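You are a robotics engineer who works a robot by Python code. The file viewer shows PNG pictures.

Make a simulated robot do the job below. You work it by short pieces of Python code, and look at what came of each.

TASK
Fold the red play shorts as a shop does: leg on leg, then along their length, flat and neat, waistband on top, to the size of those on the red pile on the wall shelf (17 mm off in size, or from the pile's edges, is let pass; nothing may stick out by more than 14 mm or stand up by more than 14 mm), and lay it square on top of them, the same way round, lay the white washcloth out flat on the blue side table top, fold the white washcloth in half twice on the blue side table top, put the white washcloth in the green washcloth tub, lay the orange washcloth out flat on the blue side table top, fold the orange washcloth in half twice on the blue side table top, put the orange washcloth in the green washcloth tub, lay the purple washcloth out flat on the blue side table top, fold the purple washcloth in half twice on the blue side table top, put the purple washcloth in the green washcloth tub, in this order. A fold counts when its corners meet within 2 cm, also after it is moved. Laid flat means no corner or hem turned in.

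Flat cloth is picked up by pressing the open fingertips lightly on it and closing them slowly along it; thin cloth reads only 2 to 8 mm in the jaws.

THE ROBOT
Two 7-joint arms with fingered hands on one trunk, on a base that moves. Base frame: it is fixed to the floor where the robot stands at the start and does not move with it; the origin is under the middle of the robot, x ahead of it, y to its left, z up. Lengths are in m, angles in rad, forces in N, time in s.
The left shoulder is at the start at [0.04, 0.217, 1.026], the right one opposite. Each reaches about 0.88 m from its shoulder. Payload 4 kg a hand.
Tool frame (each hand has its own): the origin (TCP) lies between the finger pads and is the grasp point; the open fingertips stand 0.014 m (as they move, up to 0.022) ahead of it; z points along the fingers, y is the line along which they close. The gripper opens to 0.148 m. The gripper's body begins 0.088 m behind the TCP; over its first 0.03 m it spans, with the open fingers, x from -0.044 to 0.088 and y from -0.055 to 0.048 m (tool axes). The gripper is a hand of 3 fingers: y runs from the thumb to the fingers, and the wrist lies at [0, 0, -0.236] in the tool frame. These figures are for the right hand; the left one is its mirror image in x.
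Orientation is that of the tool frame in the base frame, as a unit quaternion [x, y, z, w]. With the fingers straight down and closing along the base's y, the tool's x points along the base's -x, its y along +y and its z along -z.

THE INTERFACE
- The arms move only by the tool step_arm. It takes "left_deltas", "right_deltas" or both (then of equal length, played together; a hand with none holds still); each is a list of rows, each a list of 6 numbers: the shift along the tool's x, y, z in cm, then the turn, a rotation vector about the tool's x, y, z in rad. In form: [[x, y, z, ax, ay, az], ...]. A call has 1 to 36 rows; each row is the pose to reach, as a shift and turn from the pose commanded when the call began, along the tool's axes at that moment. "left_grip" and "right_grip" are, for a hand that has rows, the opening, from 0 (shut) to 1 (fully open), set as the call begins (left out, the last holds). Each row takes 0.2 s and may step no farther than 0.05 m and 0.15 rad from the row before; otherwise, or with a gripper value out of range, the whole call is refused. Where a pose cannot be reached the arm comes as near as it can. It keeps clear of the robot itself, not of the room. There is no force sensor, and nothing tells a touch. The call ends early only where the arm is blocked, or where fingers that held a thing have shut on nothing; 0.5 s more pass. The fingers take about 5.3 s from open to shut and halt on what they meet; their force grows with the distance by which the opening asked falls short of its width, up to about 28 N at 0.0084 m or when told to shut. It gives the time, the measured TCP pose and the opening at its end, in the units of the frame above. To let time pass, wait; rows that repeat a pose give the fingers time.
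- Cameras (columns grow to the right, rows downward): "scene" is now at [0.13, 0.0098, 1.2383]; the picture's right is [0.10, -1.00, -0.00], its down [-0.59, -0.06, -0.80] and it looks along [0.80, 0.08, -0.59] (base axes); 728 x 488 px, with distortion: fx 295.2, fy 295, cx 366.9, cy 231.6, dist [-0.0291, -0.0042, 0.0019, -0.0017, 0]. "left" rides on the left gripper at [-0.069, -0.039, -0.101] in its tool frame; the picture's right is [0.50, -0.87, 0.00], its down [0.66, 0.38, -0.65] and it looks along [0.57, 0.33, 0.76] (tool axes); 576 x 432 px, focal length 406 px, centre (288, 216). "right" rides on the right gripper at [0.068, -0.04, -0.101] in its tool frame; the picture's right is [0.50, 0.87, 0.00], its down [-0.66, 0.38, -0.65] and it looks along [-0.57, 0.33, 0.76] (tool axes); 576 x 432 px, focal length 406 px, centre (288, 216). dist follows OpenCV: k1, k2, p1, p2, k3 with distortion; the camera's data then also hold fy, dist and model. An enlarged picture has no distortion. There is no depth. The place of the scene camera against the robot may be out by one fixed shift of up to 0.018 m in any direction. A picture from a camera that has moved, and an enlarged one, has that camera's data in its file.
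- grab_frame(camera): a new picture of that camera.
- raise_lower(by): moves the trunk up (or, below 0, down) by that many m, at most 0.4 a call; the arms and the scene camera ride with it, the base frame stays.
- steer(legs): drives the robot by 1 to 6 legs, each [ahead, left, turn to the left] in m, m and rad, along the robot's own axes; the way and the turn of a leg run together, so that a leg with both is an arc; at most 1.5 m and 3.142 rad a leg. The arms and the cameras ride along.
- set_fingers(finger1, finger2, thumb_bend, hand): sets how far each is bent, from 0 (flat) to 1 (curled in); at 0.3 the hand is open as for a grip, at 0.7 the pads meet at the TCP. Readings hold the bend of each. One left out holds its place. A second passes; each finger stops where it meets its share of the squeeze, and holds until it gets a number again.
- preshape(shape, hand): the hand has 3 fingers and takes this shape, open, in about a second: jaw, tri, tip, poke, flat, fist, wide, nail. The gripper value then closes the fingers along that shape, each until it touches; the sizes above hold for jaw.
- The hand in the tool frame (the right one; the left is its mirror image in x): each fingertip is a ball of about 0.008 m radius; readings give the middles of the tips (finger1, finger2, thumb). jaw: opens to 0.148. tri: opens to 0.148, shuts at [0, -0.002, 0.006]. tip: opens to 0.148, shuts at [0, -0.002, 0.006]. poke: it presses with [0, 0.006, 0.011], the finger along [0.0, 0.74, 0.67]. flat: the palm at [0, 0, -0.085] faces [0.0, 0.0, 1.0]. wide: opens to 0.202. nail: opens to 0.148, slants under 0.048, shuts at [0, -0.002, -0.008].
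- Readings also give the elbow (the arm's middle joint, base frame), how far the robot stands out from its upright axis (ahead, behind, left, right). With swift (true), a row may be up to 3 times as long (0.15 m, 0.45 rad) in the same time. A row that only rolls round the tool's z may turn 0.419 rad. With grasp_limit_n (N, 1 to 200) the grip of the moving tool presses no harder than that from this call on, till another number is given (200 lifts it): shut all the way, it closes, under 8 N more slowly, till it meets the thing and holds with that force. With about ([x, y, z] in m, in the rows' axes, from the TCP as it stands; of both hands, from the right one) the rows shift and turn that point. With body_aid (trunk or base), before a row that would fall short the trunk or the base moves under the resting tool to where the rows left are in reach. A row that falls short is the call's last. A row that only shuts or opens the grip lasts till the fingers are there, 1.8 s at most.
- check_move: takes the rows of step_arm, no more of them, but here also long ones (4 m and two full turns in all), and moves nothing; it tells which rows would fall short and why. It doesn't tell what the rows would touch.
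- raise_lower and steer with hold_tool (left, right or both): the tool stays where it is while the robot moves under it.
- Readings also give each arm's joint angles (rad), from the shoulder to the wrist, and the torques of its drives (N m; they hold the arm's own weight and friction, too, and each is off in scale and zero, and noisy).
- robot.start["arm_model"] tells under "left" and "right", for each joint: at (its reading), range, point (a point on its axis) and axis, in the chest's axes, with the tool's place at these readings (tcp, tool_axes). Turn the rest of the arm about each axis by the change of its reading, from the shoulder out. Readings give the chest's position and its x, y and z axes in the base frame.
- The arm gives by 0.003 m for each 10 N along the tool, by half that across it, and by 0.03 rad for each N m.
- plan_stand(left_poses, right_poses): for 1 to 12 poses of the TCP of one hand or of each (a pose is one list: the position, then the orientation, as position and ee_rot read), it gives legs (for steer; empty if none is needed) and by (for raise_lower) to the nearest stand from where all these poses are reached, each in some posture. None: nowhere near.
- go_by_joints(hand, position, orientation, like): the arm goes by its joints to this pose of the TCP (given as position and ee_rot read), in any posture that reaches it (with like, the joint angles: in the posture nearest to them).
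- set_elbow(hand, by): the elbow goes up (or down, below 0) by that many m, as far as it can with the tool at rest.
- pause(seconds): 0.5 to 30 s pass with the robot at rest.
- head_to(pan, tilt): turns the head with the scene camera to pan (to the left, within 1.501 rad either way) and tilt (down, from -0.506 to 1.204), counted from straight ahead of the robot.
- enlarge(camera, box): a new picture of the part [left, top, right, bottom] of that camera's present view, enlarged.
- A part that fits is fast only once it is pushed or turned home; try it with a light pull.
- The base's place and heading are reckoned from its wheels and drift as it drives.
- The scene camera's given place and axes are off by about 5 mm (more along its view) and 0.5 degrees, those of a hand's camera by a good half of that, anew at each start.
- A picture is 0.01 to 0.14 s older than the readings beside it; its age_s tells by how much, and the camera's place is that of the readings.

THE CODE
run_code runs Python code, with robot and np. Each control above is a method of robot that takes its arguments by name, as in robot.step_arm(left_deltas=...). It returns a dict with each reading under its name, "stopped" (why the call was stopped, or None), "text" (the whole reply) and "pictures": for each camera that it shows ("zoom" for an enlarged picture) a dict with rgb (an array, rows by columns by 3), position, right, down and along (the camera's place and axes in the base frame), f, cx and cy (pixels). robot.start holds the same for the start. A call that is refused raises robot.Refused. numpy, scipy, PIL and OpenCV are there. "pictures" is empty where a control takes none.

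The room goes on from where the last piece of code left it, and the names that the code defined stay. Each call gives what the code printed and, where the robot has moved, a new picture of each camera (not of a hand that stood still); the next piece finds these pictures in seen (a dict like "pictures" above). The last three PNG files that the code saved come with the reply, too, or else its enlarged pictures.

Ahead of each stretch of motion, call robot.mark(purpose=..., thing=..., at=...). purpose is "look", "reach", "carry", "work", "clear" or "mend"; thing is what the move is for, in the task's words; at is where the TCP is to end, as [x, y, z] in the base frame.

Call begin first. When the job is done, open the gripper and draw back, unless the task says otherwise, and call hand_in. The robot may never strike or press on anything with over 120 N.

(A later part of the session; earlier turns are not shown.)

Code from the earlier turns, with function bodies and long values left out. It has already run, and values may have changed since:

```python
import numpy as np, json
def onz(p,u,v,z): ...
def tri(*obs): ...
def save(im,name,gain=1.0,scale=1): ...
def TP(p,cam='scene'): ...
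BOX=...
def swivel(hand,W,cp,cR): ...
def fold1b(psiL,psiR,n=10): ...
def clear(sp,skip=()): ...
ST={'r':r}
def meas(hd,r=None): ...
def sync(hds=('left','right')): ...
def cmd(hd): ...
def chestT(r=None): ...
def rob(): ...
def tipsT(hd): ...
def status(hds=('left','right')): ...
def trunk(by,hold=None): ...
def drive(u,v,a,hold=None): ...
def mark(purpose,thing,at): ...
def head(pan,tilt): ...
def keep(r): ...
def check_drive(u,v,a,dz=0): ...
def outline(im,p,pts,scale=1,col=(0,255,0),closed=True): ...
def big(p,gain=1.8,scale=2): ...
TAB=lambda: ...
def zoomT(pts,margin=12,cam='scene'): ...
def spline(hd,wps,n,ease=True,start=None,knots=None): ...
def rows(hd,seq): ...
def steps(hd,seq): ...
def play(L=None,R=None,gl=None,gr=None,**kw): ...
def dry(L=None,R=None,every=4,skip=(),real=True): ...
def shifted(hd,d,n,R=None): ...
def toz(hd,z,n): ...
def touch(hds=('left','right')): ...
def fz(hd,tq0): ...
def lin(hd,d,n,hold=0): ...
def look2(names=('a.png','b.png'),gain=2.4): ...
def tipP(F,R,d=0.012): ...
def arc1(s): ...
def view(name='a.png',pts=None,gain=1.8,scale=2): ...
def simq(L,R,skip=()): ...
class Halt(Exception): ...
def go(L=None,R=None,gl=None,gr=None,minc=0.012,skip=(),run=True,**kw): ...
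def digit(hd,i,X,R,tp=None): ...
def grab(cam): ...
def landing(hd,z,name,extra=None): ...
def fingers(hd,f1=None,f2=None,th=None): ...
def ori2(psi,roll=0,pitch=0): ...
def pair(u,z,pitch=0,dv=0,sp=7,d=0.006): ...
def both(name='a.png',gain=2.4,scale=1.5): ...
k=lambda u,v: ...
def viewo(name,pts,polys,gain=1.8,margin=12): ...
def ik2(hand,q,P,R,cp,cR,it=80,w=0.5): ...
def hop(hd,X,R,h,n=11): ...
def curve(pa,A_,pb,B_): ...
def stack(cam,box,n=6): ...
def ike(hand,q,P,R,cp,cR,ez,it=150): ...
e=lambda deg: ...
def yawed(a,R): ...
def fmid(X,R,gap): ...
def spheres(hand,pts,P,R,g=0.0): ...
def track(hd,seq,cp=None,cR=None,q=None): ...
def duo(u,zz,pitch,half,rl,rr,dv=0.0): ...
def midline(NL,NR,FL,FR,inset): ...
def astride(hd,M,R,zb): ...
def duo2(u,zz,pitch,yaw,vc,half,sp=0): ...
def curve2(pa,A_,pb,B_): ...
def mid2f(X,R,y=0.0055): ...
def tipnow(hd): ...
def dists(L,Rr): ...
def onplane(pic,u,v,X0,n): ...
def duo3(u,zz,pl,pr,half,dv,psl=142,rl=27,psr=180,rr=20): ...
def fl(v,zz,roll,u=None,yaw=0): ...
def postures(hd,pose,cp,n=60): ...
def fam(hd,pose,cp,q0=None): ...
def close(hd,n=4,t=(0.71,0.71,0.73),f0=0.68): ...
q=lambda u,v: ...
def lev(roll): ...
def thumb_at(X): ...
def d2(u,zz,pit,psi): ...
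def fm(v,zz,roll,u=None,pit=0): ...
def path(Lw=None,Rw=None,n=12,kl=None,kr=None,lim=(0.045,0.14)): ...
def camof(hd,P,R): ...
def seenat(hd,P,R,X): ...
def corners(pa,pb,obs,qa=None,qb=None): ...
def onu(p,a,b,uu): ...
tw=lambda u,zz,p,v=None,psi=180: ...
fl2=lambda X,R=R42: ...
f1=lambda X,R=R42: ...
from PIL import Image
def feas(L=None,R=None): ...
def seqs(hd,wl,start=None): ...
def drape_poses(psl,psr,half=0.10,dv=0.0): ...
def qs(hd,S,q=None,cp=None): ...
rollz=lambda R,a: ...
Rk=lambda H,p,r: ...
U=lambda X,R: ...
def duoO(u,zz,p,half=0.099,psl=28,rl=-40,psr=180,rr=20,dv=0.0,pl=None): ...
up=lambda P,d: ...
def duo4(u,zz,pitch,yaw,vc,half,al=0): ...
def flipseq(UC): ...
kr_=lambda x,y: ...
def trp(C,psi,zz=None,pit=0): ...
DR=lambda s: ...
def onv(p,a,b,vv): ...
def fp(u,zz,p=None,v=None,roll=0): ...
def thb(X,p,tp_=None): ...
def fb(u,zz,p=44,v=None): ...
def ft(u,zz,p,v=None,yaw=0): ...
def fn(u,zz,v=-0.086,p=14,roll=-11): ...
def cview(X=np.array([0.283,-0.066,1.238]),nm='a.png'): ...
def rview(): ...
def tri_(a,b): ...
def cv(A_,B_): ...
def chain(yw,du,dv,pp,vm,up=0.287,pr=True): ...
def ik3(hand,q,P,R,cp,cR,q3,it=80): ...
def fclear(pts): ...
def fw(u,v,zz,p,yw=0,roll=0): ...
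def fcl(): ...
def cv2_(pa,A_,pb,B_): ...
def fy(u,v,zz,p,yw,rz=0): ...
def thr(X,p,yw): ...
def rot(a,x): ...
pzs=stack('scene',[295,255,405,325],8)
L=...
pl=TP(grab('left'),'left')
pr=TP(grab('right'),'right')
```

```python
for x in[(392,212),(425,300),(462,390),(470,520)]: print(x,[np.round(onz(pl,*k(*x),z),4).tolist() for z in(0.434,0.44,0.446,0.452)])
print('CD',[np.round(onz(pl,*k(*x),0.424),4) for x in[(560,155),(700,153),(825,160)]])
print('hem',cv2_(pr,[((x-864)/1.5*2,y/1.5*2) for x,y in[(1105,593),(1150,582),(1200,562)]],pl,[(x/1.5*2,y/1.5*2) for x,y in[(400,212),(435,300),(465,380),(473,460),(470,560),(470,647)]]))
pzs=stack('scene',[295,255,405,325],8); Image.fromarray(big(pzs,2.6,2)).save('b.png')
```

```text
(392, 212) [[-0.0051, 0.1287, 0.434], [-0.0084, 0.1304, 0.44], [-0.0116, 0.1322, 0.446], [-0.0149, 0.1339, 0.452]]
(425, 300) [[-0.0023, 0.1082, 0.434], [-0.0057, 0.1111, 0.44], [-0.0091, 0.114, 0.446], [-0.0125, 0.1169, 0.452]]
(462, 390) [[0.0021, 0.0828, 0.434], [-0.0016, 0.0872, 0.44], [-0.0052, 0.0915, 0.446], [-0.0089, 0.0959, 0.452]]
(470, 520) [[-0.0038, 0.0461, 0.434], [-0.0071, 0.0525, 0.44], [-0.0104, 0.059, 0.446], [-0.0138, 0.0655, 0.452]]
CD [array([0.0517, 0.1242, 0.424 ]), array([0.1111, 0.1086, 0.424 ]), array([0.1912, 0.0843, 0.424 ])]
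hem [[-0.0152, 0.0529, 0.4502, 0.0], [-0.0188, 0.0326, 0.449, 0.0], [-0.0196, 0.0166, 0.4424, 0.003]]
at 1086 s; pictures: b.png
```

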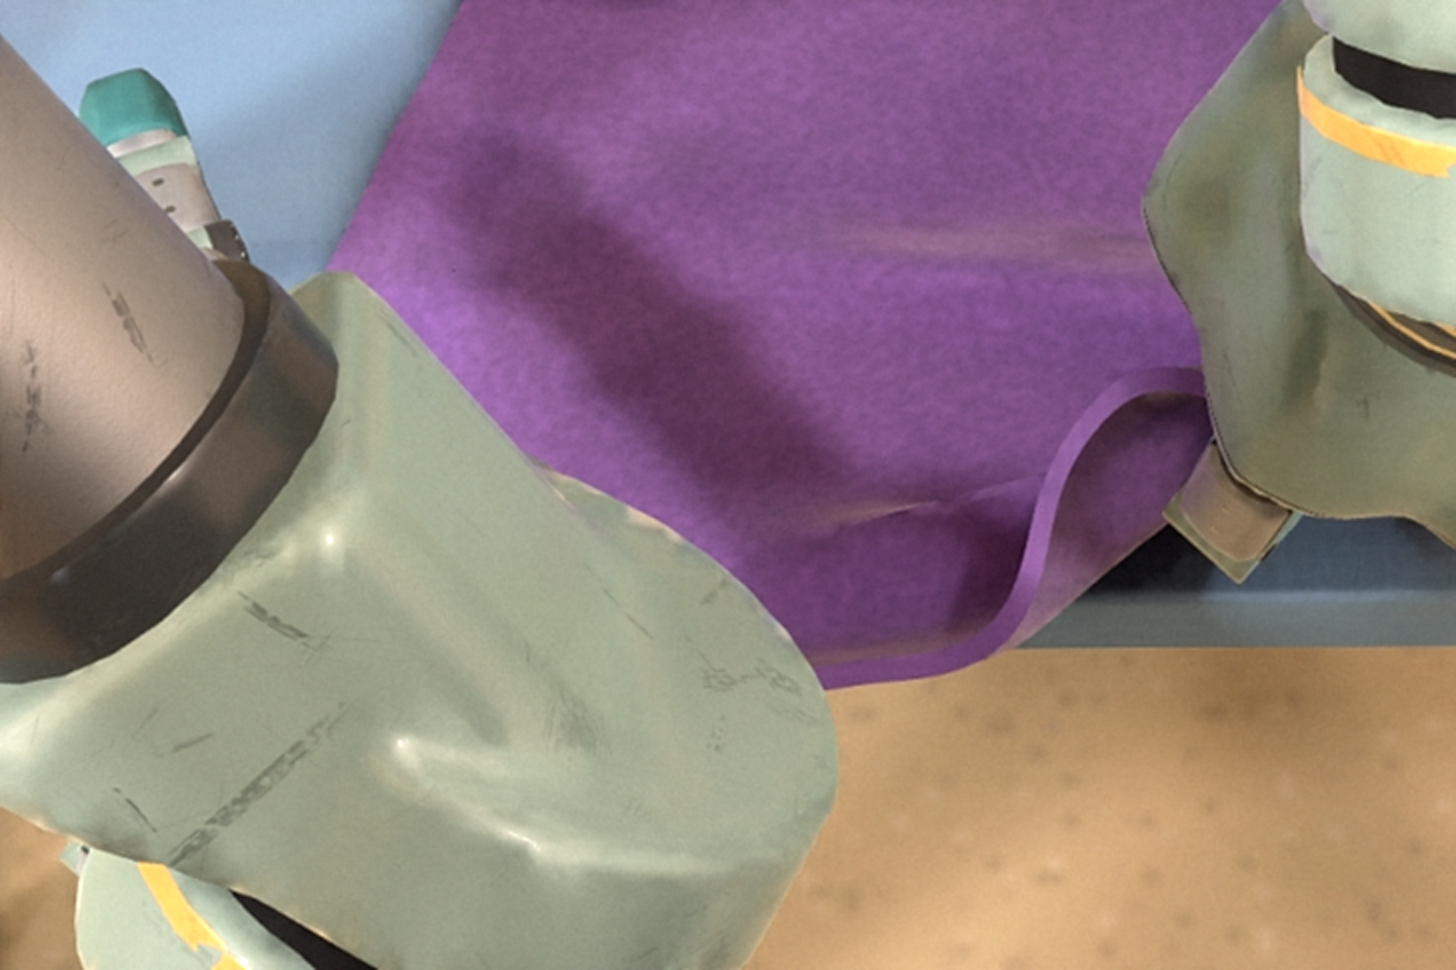

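```python
L=spline('left',[fw(-0.003,0.110,0.4265,41,23)],2); go(L,None,skip=('low',))
fingers('left',0.685,0.685,0.42); fingers('left',0.685,0.685,0.6); fingers('left',0.70,0.70,0.73)
print(ST['r']['left_finger_gap'],ST['r']['left_bend'],tipsT('left'))
pzl=stack('left',[130,50,450,290],5)
save(np.concatenate([big(pzl,3.0,1.5),big(grab('right'),2.6,1.5)],1),'a.png')
```

```text
plan: rows 2 room (0.023, 'legR', 18, 'right', 0) arms (0.062, 12, 12, 0) ik 0.0001
0.0033 [0.69, 0.69, 0.7] [[-0.0065  0.1176  0.4238]
 [-0.0004  0.1035  0.4241]
 [ 0.0079  0.1149  0.4344]]
at 1090 s; pictures: scene, left, a.png
```

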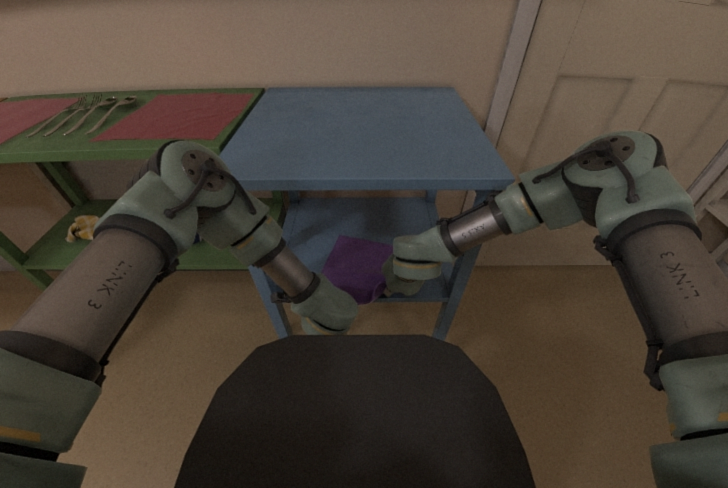

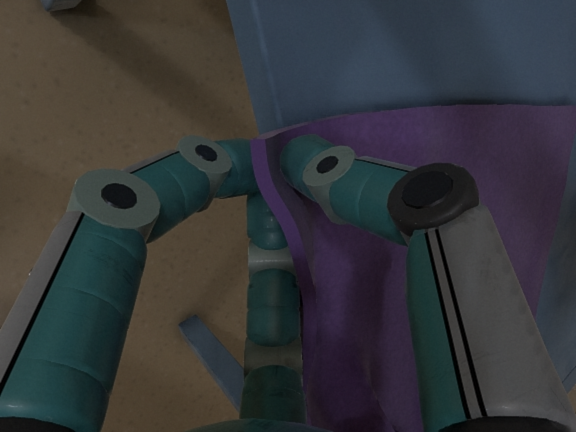

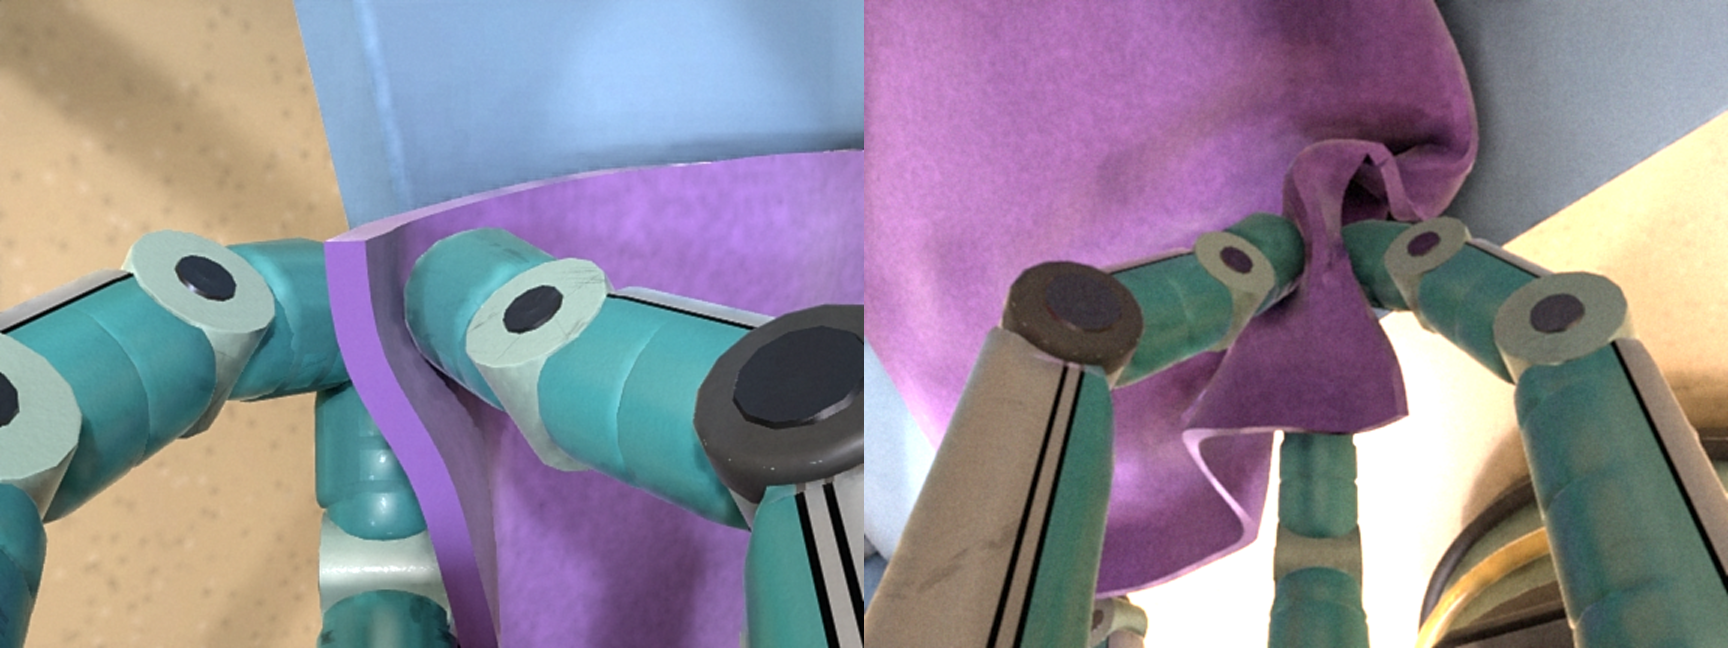

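```python
mark('carry','purple washcloth',[-0.085,0.1,0.97])
def dp(u,zz,p,rl=10,rr=18,half=0.099,dv=0.0): return tipP([u,dv+half,zz],ori2(180,rl,p),0.006),tipP([u,dv-half,zz],ori2(180,rr,p),0.006)
W=[(fw(-0.012,0.112,0.465,34,18,2),fw(-0.015,-0.084,0.468,27,8,-2)),dp(-0.05,0.55,25,8,8,dv=0.01),dp(-0.08,0.67,22,10,14,dv=0.005),dp(-0.09,0.82,22),dp(-0.09,0.93,24)]
kk=[0.13,0.32,0.54,0.8,1]
L,R=path([w[0] for w in W],[w[1] for w in W],24,kl=kk,kr=kk)
print(dists(L,R))
go(L,R,skip=('low',)); status()
p=TP(grab('scene')); Image.fromarray(big(p,1.8,2)).save('b.png'); both('a.png',2.4)
```

```text
[0.197 0.196 0.196 0.197 0.198 0.198 0.198 0.198 0.198 0.198 0.198 0.198 0.198 0.198 0.198 0.198 0.198 0.198 0.198 0.198 0.198 0.198 0.198 0.198]
plan: rows 24 room (0.02, 'legR', 18, 'right', 2) arms (0.047, 12, 12, 2) ik 0.0001
left tcp [-0.0918  0.0987  0.9332] err mm [ 0.6  0.8 -2.2] rot 0.006 gap 0.0033 bend [0.68, 0.68, 0.7] 
   q [2.731, 0.307, -2.04, 1.777, -1.503, 1.744, 0.668] elb [-0.328  0.302  1.153] (0.236, 'top', 15)
right tcp [-0.091  -0.1011  0.9336] err mm [ 1.3 -0.3 -1.6] rot 0.006 gap 0.004 bend [0.68, 0.69, 0.7] 
   q [2.534, 0.67, -1.785, 1.897, -1.45, 1.518, 0.719] elb [-0.302 -0.42   1.077] (0.233, 'top', 15)
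arms 0.114 t 1096.0 chest z 0.8301 robot [-0.5207 -0.0005 -0.002 ] stopped None
at 1099 s; pictures: scene, right, left, b.png, a.png
```

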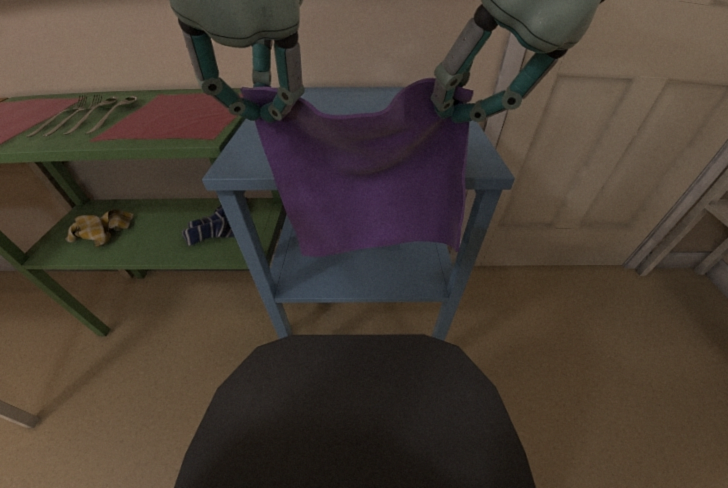

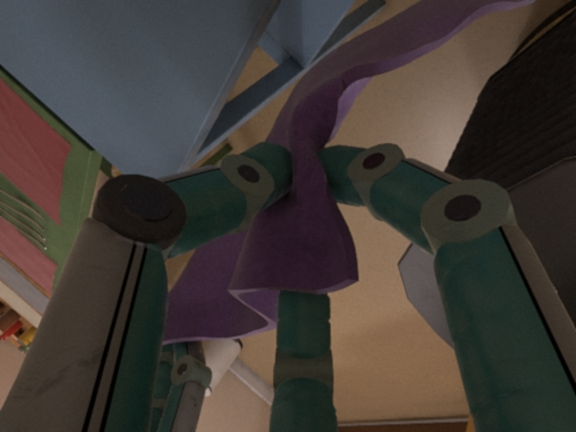

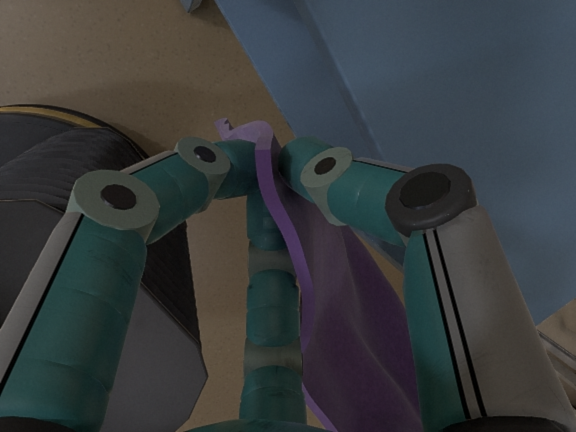

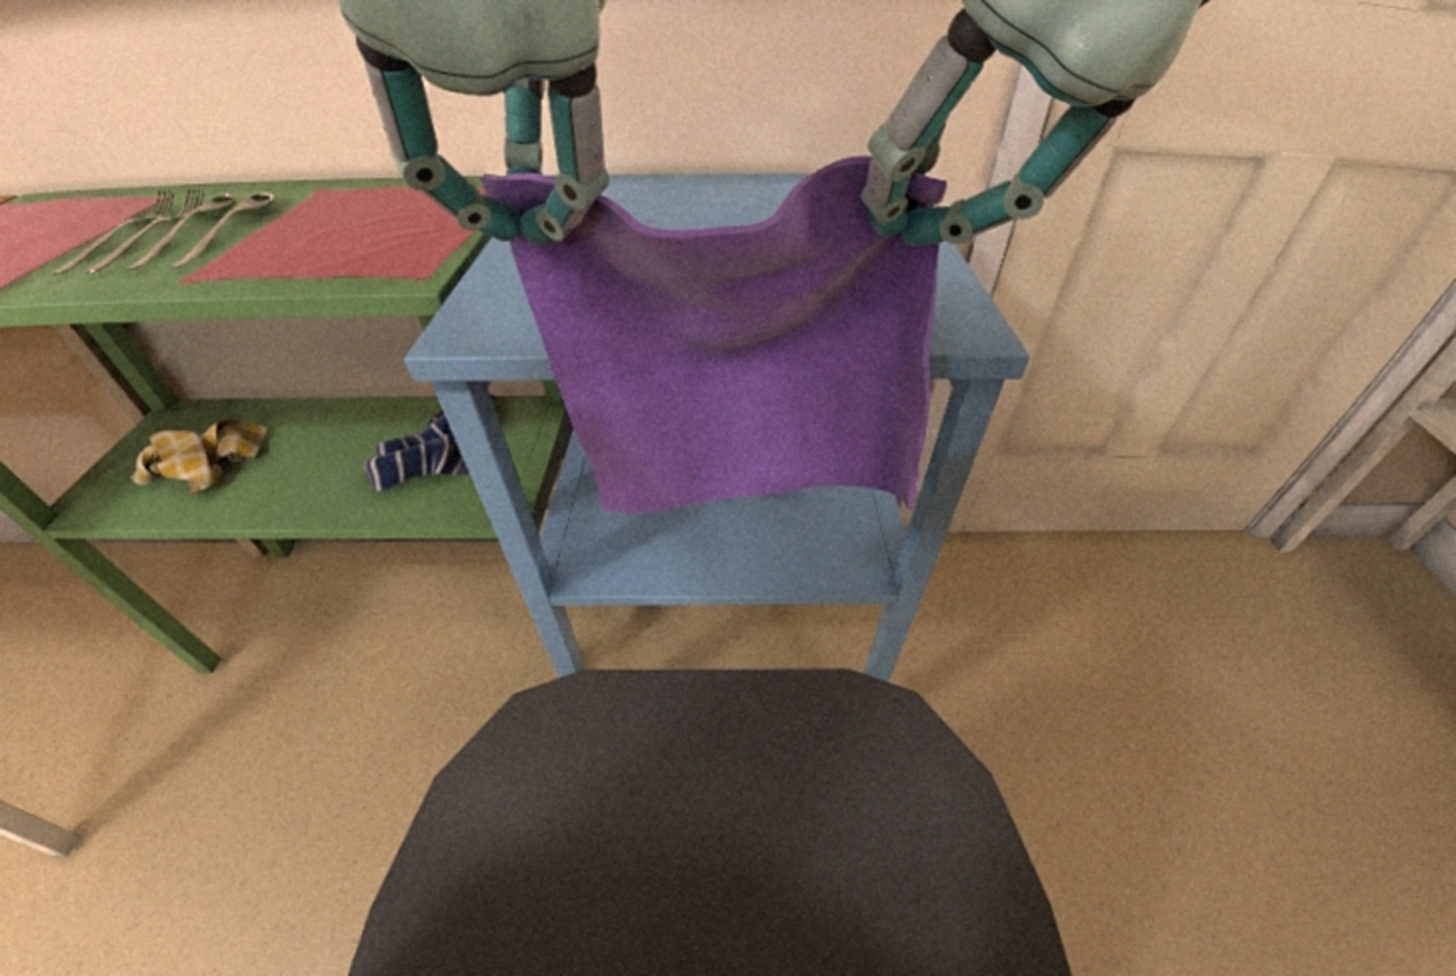

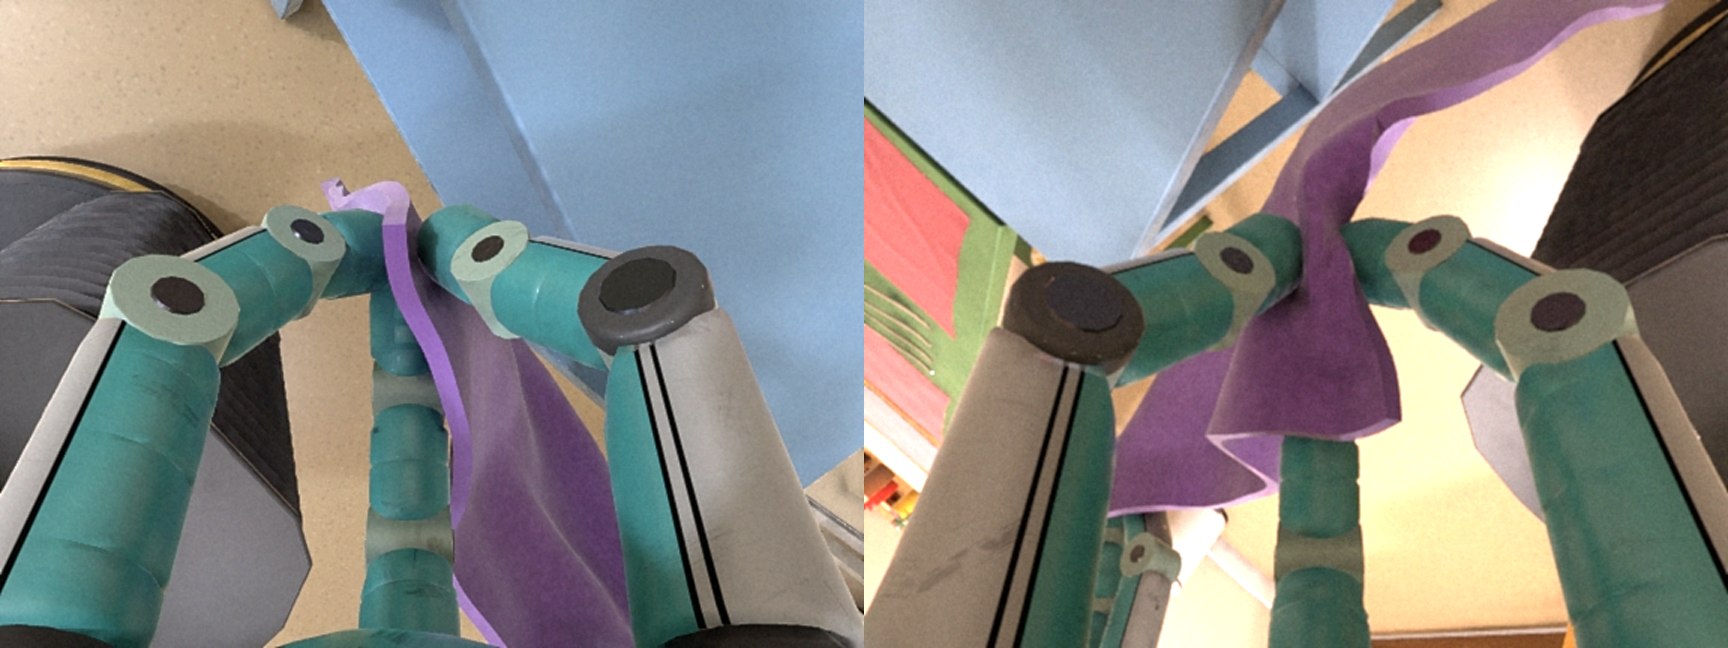

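```python
import inspect
status()
```

```text
left tcp [-0.0918  0.0987  0.9332] err mm [ 0.6  0.8 -2.2] rot 0.006 gap 0.0033 bend [0.68, 0.68, 0.7] 
   q [2.731, 0.307, -2.04, 1.777, -1.503, 1.744, 0.668] elb [-0.328  0.302  1.153] (0.236, 'top', 15)
right tcp [-0.091  -0.1011  0.9336] err mm [ 1.3 -0.3 -1.6] rot 0.006 gap 0.004 bend [0.68, 0.69, 0.7] 
   q [2.534, 0.67, -1.785, 1.897, -1.45, 1.518, 0.719] elb [-0.302 -0.42   1.077] (0.233, 'top', 15)
arms 0.114 t 1096.0 chest z 0.8301 robot [-0.5207 -0.0005 -0.002 ] stopped None
at 1099 s; pictures: none, as the robot has not moved
```

```python
s=grab('scene'); save(s['rgb'],'a.png',1.6,2)
both('b.png',2.4)
print(TAB(),BOX)
```

```text
[[0, 0.253, 0.78], [0.45, 0.253, 0.78], [0.45, -0.253, 0.78], [0, -0.253, 0.78]] {'shelf': ([0.232, -0.25, 1.168], [0.46, 1.2, 1.192]), 'wall': ([0.452, -2, 0], [1, 2, 3]), 'top': ([0, -0.253, 0.752], [0.45, 0.256, 0.78]), 'brL': ([0.42, 0.18, 1.04], [0.46, 0.21, 1.17]), 'brR': ([0.42, -0.21, 1.04], [0.46, -0.18, 1.17]), 'legL': ([0.015, 0.19, 0], [0.065, 0.24, 0.76]), 'legR': ([0.015, -0.24, 0], [0.065, -0.19, 0.76]), 'low': ([0.015, -0.235, 0.395], [0.44, 0.235, 0.42]), 'gtop': ([0.105, 0.264, 0.748], [0.45, 1.1, 0.781]), 'tubF': ([0.2434, -0.24, 1.19], [0.248, -0.011, 1.275]), 'tubB': ([0.438, -0.24, 1.19], [0.445, -0.011, 1.275]), 'tubL': ([0.2434, -0.016, 1.19], [0.445, -0.011, 1.275]), 'tubR': ([0.2434, -0.24, 1.19], [0.445, -0.235, 1.275])}
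at 1099 s; pictures: a.png, b.png
```

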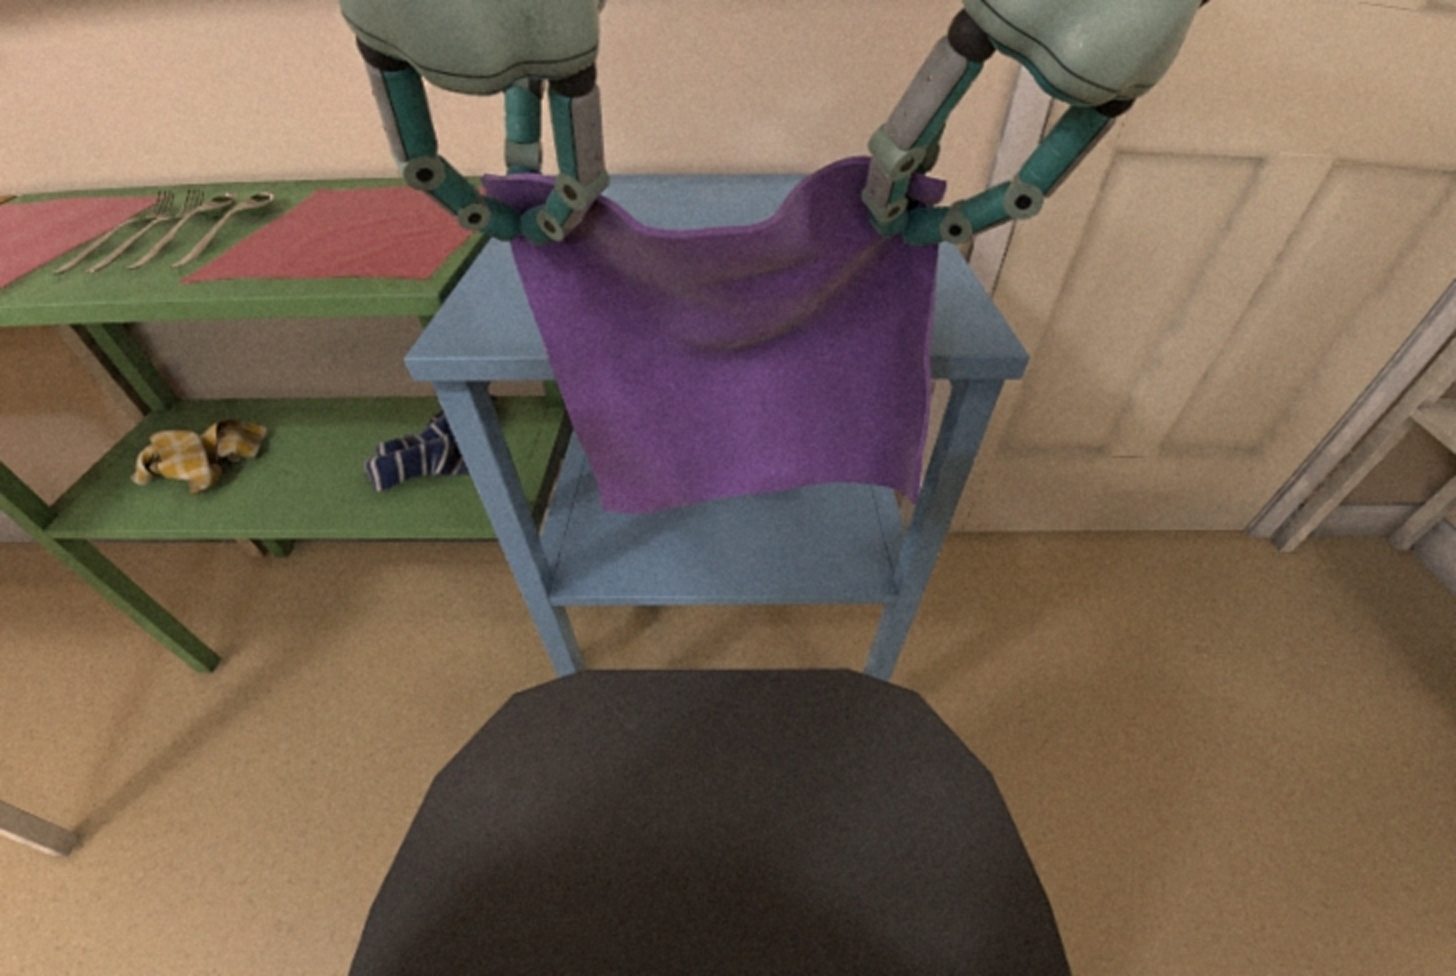

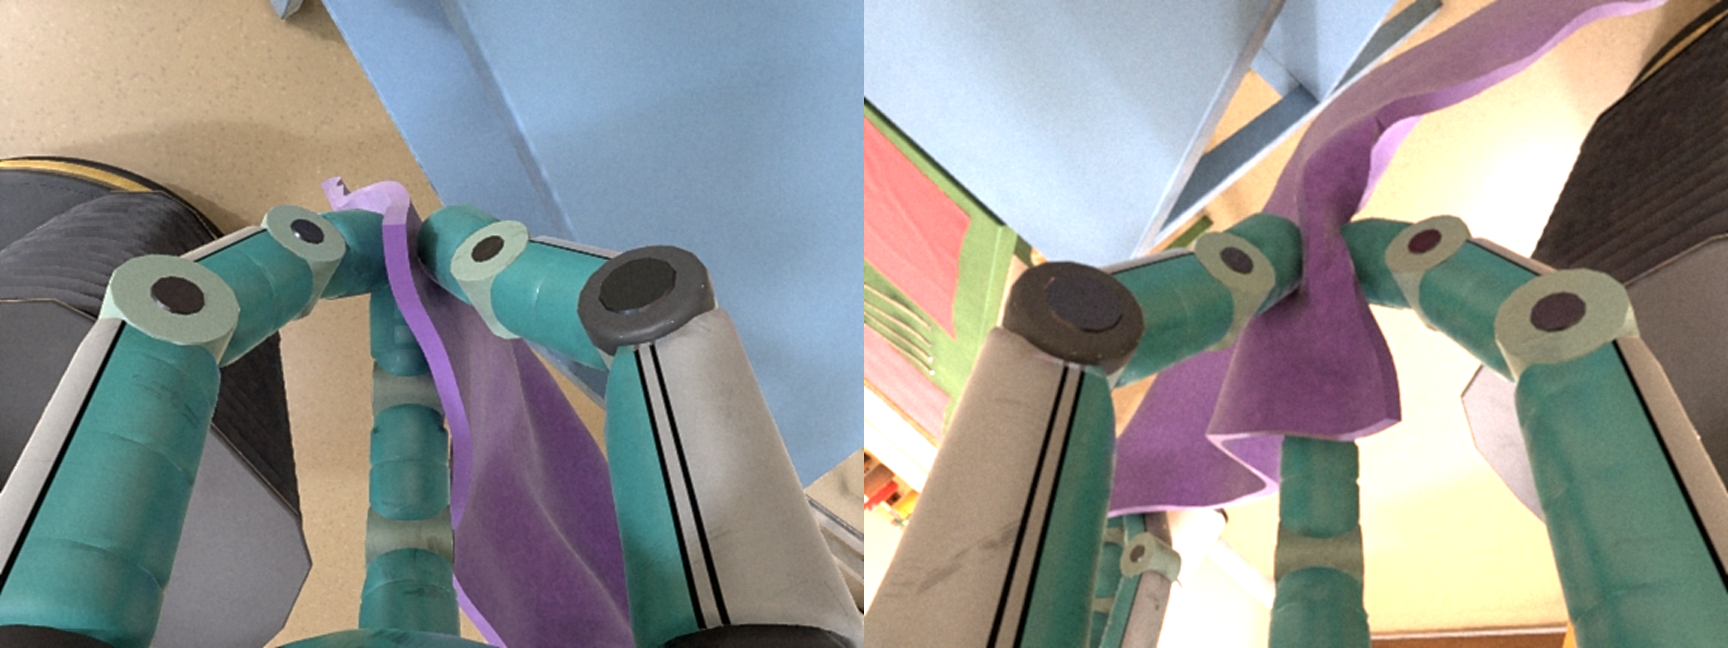

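```python
z1=stack('scene',[420,200,490,270]); save(z1['rgb'],'a.png',1.8,1.5)
z2=stack('scene',[230,60,490,270]); save(z2['rgb'],'b.png',1.8,1.5)
import linecache
ks=sorted([k for k in linecache.cache if k.startswith('code')],key=lambda s:int(s[4:]) if s[4:].isdigit() else -1)
print(ks[-5:],len(ks))
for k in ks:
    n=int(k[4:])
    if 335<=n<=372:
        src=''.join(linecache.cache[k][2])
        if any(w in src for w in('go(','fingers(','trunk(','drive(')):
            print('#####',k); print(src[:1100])
```

```text
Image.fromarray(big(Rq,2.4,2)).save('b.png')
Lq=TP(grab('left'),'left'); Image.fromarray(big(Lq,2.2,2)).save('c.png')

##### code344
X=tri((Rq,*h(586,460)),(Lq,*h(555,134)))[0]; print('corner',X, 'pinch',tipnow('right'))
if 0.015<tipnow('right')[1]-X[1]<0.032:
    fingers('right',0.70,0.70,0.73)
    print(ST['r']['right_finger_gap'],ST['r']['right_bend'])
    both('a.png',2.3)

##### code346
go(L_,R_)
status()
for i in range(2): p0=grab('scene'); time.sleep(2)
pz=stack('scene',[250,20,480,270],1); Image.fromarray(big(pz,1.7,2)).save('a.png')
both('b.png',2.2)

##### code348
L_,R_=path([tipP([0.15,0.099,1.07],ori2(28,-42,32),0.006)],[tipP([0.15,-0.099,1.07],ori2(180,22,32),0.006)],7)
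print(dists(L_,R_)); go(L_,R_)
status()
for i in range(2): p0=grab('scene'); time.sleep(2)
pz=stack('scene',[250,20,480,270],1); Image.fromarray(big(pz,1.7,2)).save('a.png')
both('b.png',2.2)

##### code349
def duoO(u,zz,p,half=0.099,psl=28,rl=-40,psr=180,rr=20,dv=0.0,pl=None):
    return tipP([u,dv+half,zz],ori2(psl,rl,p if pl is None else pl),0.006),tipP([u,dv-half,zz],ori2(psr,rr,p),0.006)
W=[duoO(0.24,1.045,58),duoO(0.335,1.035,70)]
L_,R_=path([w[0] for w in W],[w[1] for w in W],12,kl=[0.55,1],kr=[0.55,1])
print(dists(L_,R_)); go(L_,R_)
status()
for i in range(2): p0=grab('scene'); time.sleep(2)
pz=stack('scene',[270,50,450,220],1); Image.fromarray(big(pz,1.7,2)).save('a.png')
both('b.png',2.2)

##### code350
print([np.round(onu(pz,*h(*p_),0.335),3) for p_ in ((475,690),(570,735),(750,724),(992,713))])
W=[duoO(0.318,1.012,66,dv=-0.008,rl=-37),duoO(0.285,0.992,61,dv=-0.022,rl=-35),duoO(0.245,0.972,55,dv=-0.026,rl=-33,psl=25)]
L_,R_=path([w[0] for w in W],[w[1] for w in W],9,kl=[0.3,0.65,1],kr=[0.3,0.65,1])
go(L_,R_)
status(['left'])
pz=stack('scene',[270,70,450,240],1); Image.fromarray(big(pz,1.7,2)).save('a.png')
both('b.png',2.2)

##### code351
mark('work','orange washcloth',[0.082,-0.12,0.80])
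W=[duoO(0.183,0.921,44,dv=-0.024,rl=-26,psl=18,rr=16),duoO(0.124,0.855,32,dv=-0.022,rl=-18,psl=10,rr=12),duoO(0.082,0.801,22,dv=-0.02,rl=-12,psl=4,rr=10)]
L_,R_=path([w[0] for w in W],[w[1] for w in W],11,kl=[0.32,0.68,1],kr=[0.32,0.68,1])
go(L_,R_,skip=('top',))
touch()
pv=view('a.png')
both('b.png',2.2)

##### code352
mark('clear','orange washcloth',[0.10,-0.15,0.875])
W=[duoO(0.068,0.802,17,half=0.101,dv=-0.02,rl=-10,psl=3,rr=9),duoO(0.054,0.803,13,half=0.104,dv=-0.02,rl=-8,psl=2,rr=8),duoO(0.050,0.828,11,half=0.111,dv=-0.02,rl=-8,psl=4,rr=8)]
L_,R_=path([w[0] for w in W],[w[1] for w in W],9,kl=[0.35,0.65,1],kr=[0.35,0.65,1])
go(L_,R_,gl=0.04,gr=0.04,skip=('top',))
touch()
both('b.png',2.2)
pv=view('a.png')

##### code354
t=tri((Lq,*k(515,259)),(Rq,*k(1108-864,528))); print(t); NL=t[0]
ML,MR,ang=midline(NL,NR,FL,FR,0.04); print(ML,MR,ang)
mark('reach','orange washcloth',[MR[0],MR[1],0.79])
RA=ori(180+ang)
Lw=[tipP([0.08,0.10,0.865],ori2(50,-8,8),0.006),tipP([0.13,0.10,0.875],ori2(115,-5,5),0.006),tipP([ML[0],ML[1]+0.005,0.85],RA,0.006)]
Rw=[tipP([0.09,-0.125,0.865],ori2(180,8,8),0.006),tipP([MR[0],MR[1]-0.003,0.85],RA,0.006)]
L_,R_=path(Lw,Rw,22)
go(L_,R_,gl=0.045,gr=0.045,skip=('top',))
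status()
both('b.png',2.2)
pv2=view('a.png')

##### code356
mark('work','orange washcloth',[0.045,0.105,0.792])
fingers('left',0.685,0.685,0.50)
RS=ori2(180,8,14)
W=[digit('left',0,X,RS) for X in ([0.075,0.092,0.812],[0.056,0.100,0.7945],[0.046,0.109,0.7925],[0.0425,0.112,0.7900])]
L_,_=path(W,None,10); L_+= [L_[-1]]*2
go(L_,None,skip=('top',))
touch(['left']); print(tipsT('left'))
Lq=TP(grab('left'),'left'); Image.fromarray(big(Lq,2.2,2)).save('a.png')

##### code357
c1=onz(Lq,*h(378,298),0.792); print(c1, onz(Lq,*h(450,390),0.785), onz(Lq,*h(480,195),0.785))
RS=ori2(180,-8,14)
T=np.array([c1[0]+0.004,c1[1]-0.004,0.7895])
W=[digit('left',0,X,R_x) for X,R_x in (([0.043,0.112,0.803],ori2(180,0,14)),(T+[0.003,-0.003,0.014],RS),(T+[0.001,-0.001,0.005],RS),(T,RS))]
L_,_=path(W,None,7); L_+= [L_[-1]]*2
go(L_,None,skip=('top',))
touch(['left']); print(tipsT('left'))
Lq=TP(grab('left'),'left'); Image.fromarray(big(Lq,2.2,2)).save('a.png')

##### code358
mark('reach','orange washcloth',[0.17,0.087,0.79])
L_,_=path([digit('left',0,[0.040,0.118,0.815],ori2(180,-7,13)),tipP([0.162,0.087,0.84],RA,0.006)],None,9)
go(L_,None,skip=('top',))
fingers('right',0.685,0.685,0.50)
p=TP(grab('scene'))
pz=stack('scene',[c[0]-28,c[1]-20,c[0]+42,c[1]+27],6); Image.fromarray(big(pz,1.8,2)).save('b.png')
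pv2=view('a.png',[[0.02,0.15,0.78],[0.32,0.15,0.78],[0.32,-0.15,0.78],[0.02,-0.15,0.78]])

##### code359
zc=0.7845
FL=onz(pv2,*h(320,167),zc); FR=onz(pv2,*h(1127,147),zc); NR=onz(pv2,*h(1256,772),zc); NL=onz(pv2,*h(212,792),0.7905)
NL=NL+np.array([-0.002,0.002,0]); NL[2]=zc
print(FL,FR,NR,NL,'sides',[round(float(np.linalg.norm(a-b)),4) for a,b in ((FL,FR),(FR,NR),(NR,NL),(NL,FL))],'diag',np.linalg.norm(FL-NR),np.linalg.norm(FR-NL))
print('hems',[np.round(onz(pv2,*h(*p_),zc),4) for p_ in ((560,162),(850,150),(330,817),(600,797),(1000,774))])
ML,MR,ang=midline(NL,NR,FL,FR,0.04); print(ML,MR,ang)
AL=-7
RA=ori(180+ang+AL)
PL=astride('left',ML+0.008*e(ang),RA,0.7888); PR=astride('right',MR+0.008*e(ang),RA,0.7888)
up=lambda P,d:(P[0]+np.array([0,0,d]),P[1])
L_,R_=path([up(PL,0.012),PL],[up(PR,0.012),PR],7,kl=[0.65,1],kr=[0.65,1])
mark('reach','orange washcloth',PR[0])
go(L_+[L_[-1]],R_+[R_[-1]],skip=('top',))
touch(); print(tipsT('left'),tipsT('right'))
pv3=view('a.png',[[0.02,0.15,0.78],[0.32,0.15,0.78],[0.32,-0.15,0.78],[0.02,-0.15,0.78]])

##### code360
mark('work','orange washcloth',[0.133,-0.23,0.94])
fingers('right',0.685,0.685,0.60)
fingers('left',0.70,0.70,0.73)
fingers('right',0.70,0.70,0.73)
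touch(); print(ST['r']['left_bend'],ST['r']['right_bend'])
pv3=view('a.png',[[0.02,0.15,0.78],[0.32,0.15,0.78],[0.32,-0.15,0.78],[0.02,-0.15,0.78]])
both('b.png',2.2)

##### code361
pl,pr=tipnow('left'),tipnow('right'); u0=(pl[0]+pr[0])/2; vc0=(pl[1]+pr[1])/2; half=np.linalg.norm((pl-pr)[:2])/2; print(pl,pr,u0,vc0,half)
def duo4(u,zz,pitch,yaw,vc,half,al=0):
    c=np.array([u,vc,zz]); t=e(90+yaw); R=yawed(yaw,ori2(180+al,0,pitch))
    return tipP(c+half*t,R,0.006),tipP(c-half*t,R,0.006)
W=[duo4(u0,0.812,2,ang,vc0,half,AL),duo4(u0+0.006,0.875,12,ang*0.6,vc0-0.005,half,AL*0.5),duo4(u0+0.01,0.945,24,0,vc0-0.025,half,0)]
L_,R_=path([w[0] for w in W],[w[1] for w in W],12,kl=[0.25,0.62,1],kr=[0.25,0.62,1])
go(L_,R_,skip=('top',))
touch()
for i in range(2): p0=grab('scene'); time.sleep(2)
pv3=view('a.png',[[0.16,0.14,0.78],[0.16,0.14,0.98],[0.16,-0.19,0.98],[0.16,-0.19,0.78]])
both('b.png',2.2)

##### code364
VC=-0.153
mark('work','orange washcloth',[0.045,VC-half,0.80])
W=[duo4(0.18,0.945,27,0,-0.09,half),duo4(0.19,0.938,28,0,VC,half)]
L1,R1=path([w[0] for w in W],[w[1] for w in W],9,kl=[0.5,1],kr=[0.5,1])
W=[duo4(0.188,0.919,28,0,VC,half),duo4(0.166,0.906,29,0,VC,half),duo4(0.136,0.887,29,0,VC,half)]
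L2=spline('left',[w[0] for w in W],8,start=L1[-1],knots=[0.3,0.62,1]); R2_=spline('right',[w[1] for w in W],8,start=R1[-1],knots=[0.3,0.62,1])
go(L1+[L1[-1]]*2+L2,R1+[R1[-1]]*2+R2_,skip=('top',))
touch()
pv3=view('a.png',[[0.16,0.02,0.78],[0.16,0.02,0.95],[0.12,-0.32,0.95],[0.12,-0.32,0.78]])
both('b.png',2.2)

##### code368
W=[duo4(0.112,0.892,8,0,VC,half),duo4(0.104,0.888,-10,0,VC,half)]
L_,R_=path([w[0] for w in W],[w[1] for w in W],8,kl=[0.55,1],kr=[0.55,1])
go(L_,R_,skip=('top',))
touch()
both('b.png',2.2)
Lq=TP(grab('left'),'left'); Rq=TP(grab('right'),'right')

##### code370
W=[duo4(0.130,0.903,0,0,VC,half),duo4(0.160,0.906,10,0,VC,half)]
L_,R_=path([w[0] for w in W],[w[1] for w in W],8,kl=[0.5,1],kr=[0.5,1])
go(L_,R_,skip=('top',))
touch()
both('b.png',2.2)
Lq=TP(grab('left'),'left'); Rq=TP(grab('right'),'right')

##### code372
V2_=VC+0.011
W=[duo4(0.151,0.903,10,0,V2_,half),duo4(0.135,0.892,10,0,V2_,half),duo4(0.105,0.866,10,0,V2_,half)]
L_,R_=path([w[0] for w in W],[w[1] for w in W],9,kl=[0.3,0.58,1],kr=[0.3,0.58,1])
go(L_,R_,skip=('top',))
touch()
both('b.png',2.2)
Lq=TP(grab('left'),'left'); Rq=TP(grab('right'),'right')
at 1099 s; pictures: a.png, b.png
```

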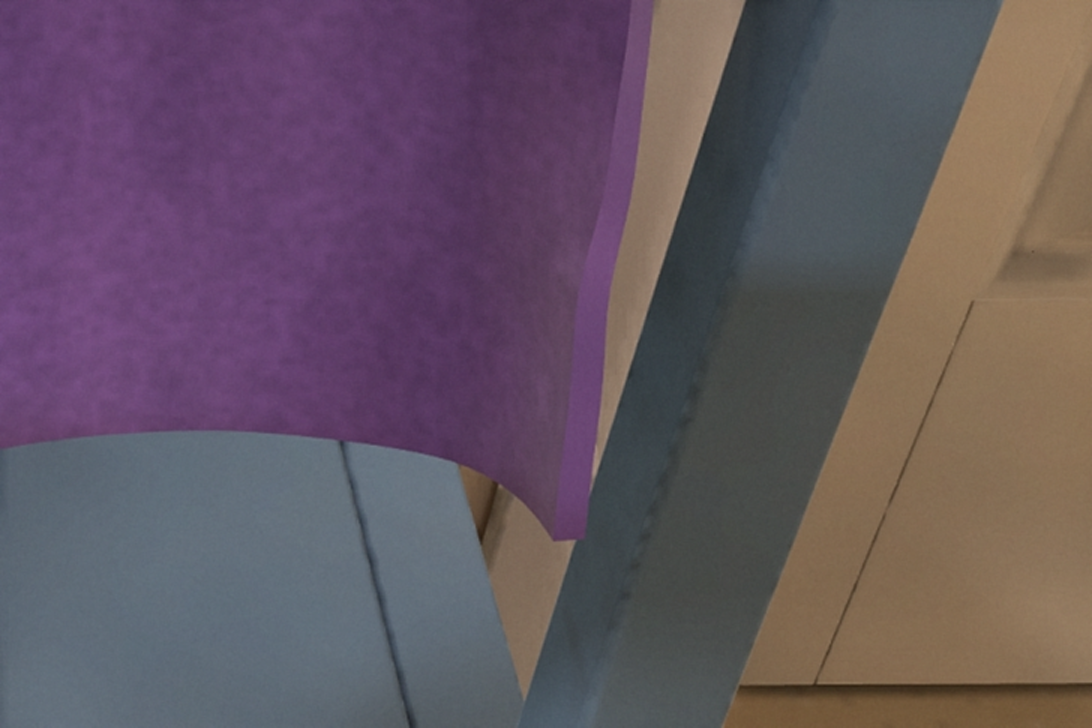

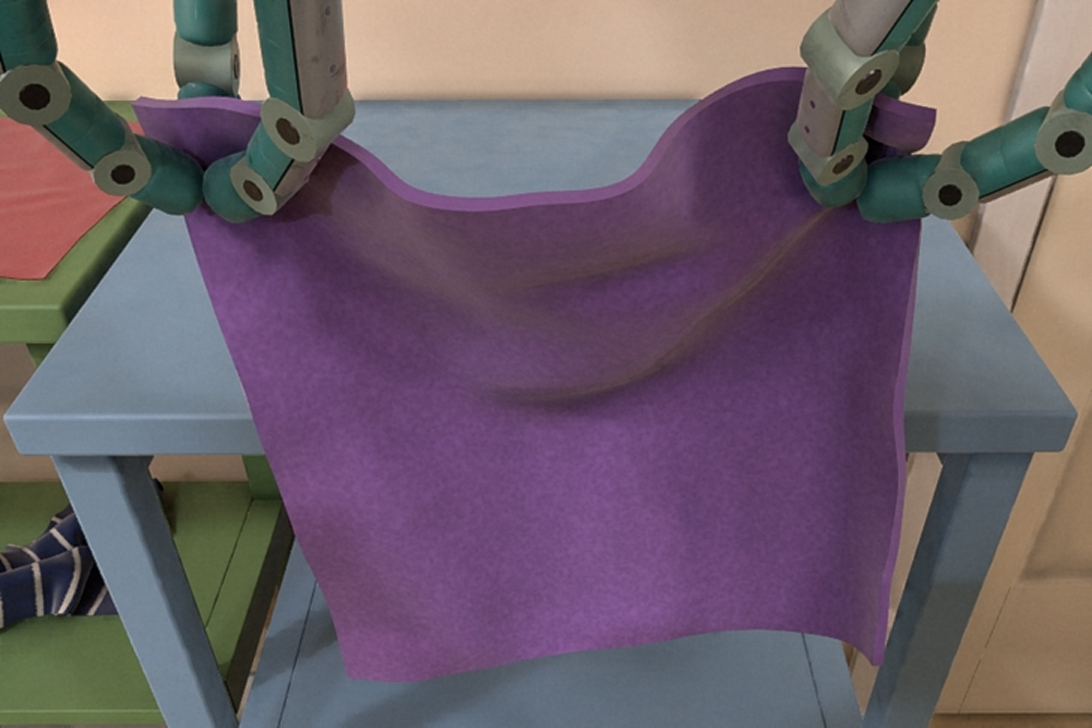

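```python
mark('carry','purple washcloth',[0.335,-0.115,1.035])
trunk(0.205)
print(check_drive(-0.46,0,0))
drive(-0.46,0,0)
status()
W=[dp(0.10,1.095,38,12,19,0.102,-0.008),dp(0.24,1.05,58,14,20,0.103,-0.016),dp(0.335,1.04,70,14,20,0.103,-0.018)]
L_,R_=path([w[0] for w in W],[w[1] for w in W],18,kl=[0.33,0.68,1],kr=[0.33,0.68,1])
print(dists(L_,R_)); go(L_,R_,run=False)
```

```text
(0.236, 'shelf', 18, 'right', np.float64(1.0))
left tcp [-0.0351  0.1005  1.1389] err mm [0. 0. 0.] rot 0.000 gap 0.0033 bend [0.68, 0.68, 0.7] 
   q [2.717, 0.318, -2.016, 1.778, -1.52, 1.765, 0.674] elb [-0.267  0.307  1.355] (0.249, 'shelf', 17)
right tcp [-0.034  -0.0987  1.1393] err mm [0. 0. 0.] rot 0.000 gap 0.004 bend [0.68, 0.69, 0.7] 
   q [2.546, 0.67, -1.799, 1.902, -1.438, 1.504, 0.721] elb [-0.246 -0.419  1.285] (0.24, 'shelf', 18)
arms 0.115 t 1103.7 chest z 1.0352 robot [-0.4608  0.0014  0.006 ] stopped None
[0.199 0.2   0.201 0.202 0.203 0.204 0.204 0.205 0.205 0.206 0.206 0.206 0.206 0.206 0.206 0.206 0.206 0.206]
plan: rows 18 room (0.02, 'shelf', 18, 'left', 15) arms (0.115, 15, 15, 0) ik 0.0002
at 1105 s; pictures: scene, right, left
```

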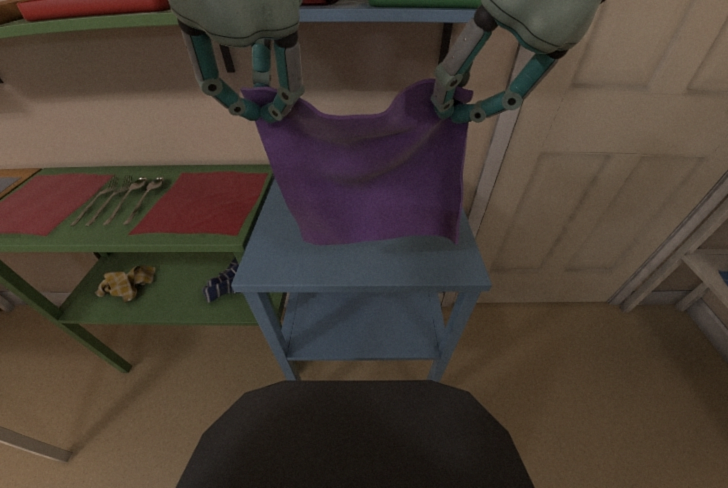

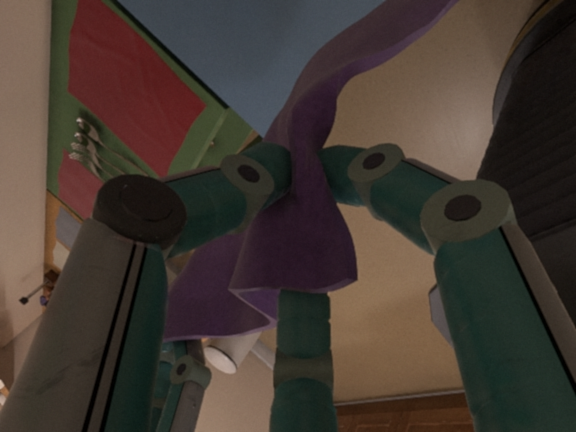

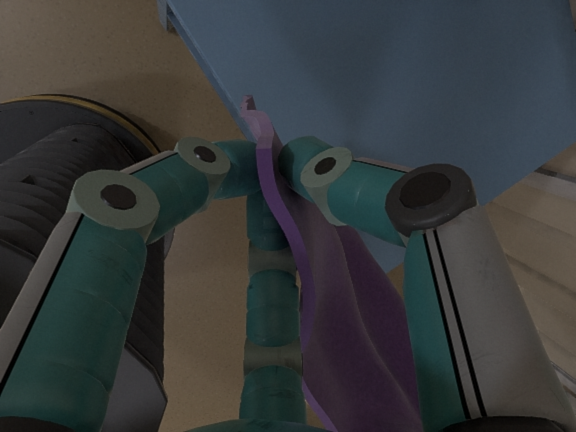

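```python
W=[dp(0.10,1.09,38,12,19,0.102,-0.008),dp(0.24,1.045,58,14,20,0.103,-0.016),dp(0.335,1.035,70,14,20,0.103,-0.018)]
L_,R_=path([w[0] for w in W],[w[1] for w in W],18,kl=[0.33,0.68,1],kr=[0.33,0.68,1])
go(L_,R_)
status()
import time
for i in range(2): p0=grab('scene'); time.sleep(2)
pz=stack('scene',[270,50,450,220],2); Image.fromarray(big(pz,1.7,2)).save('a.png')
both('b.png',2.2)
```

```text
plan: rows 18 room (0.025, 'shelf', 18, 'left', 15) arms (0.115, 15, 15, 0) ik 0.0002
left tcp [0.3307 0.0834 1.0356] err mm [ 1.2 -0.1 -1.4] rot 0.007 gap 0.0031 bend [0.68, 0.69, 0.7] 
   q [2.077, 0.017, -2.311, 1.169, -2.478, 1.159, 1.375] elb [-0.091  0.203  1.195] (0.027, 'shelf', 18)
right tcp [ 0.3311 -0.1238  1.0356] err mm [ 1.4 -0.7 -1.3] rot 0.004 gap 0.0035 bend [0.69, 0.69, 0.7] 
   q [1.874, 0.536, -1.859, 1.342, -2.367, 0.539, 1.007] elb [-0.102 -0.376  1.125] (0.044, 'shelf', 18)
arms 0.118 t 1112.3 chest z 1.0344 robot [-0.4608  0.0014  0.006 ] stopped None
at 1114 s; pictures: scene, right, left, a.png, b.png
```

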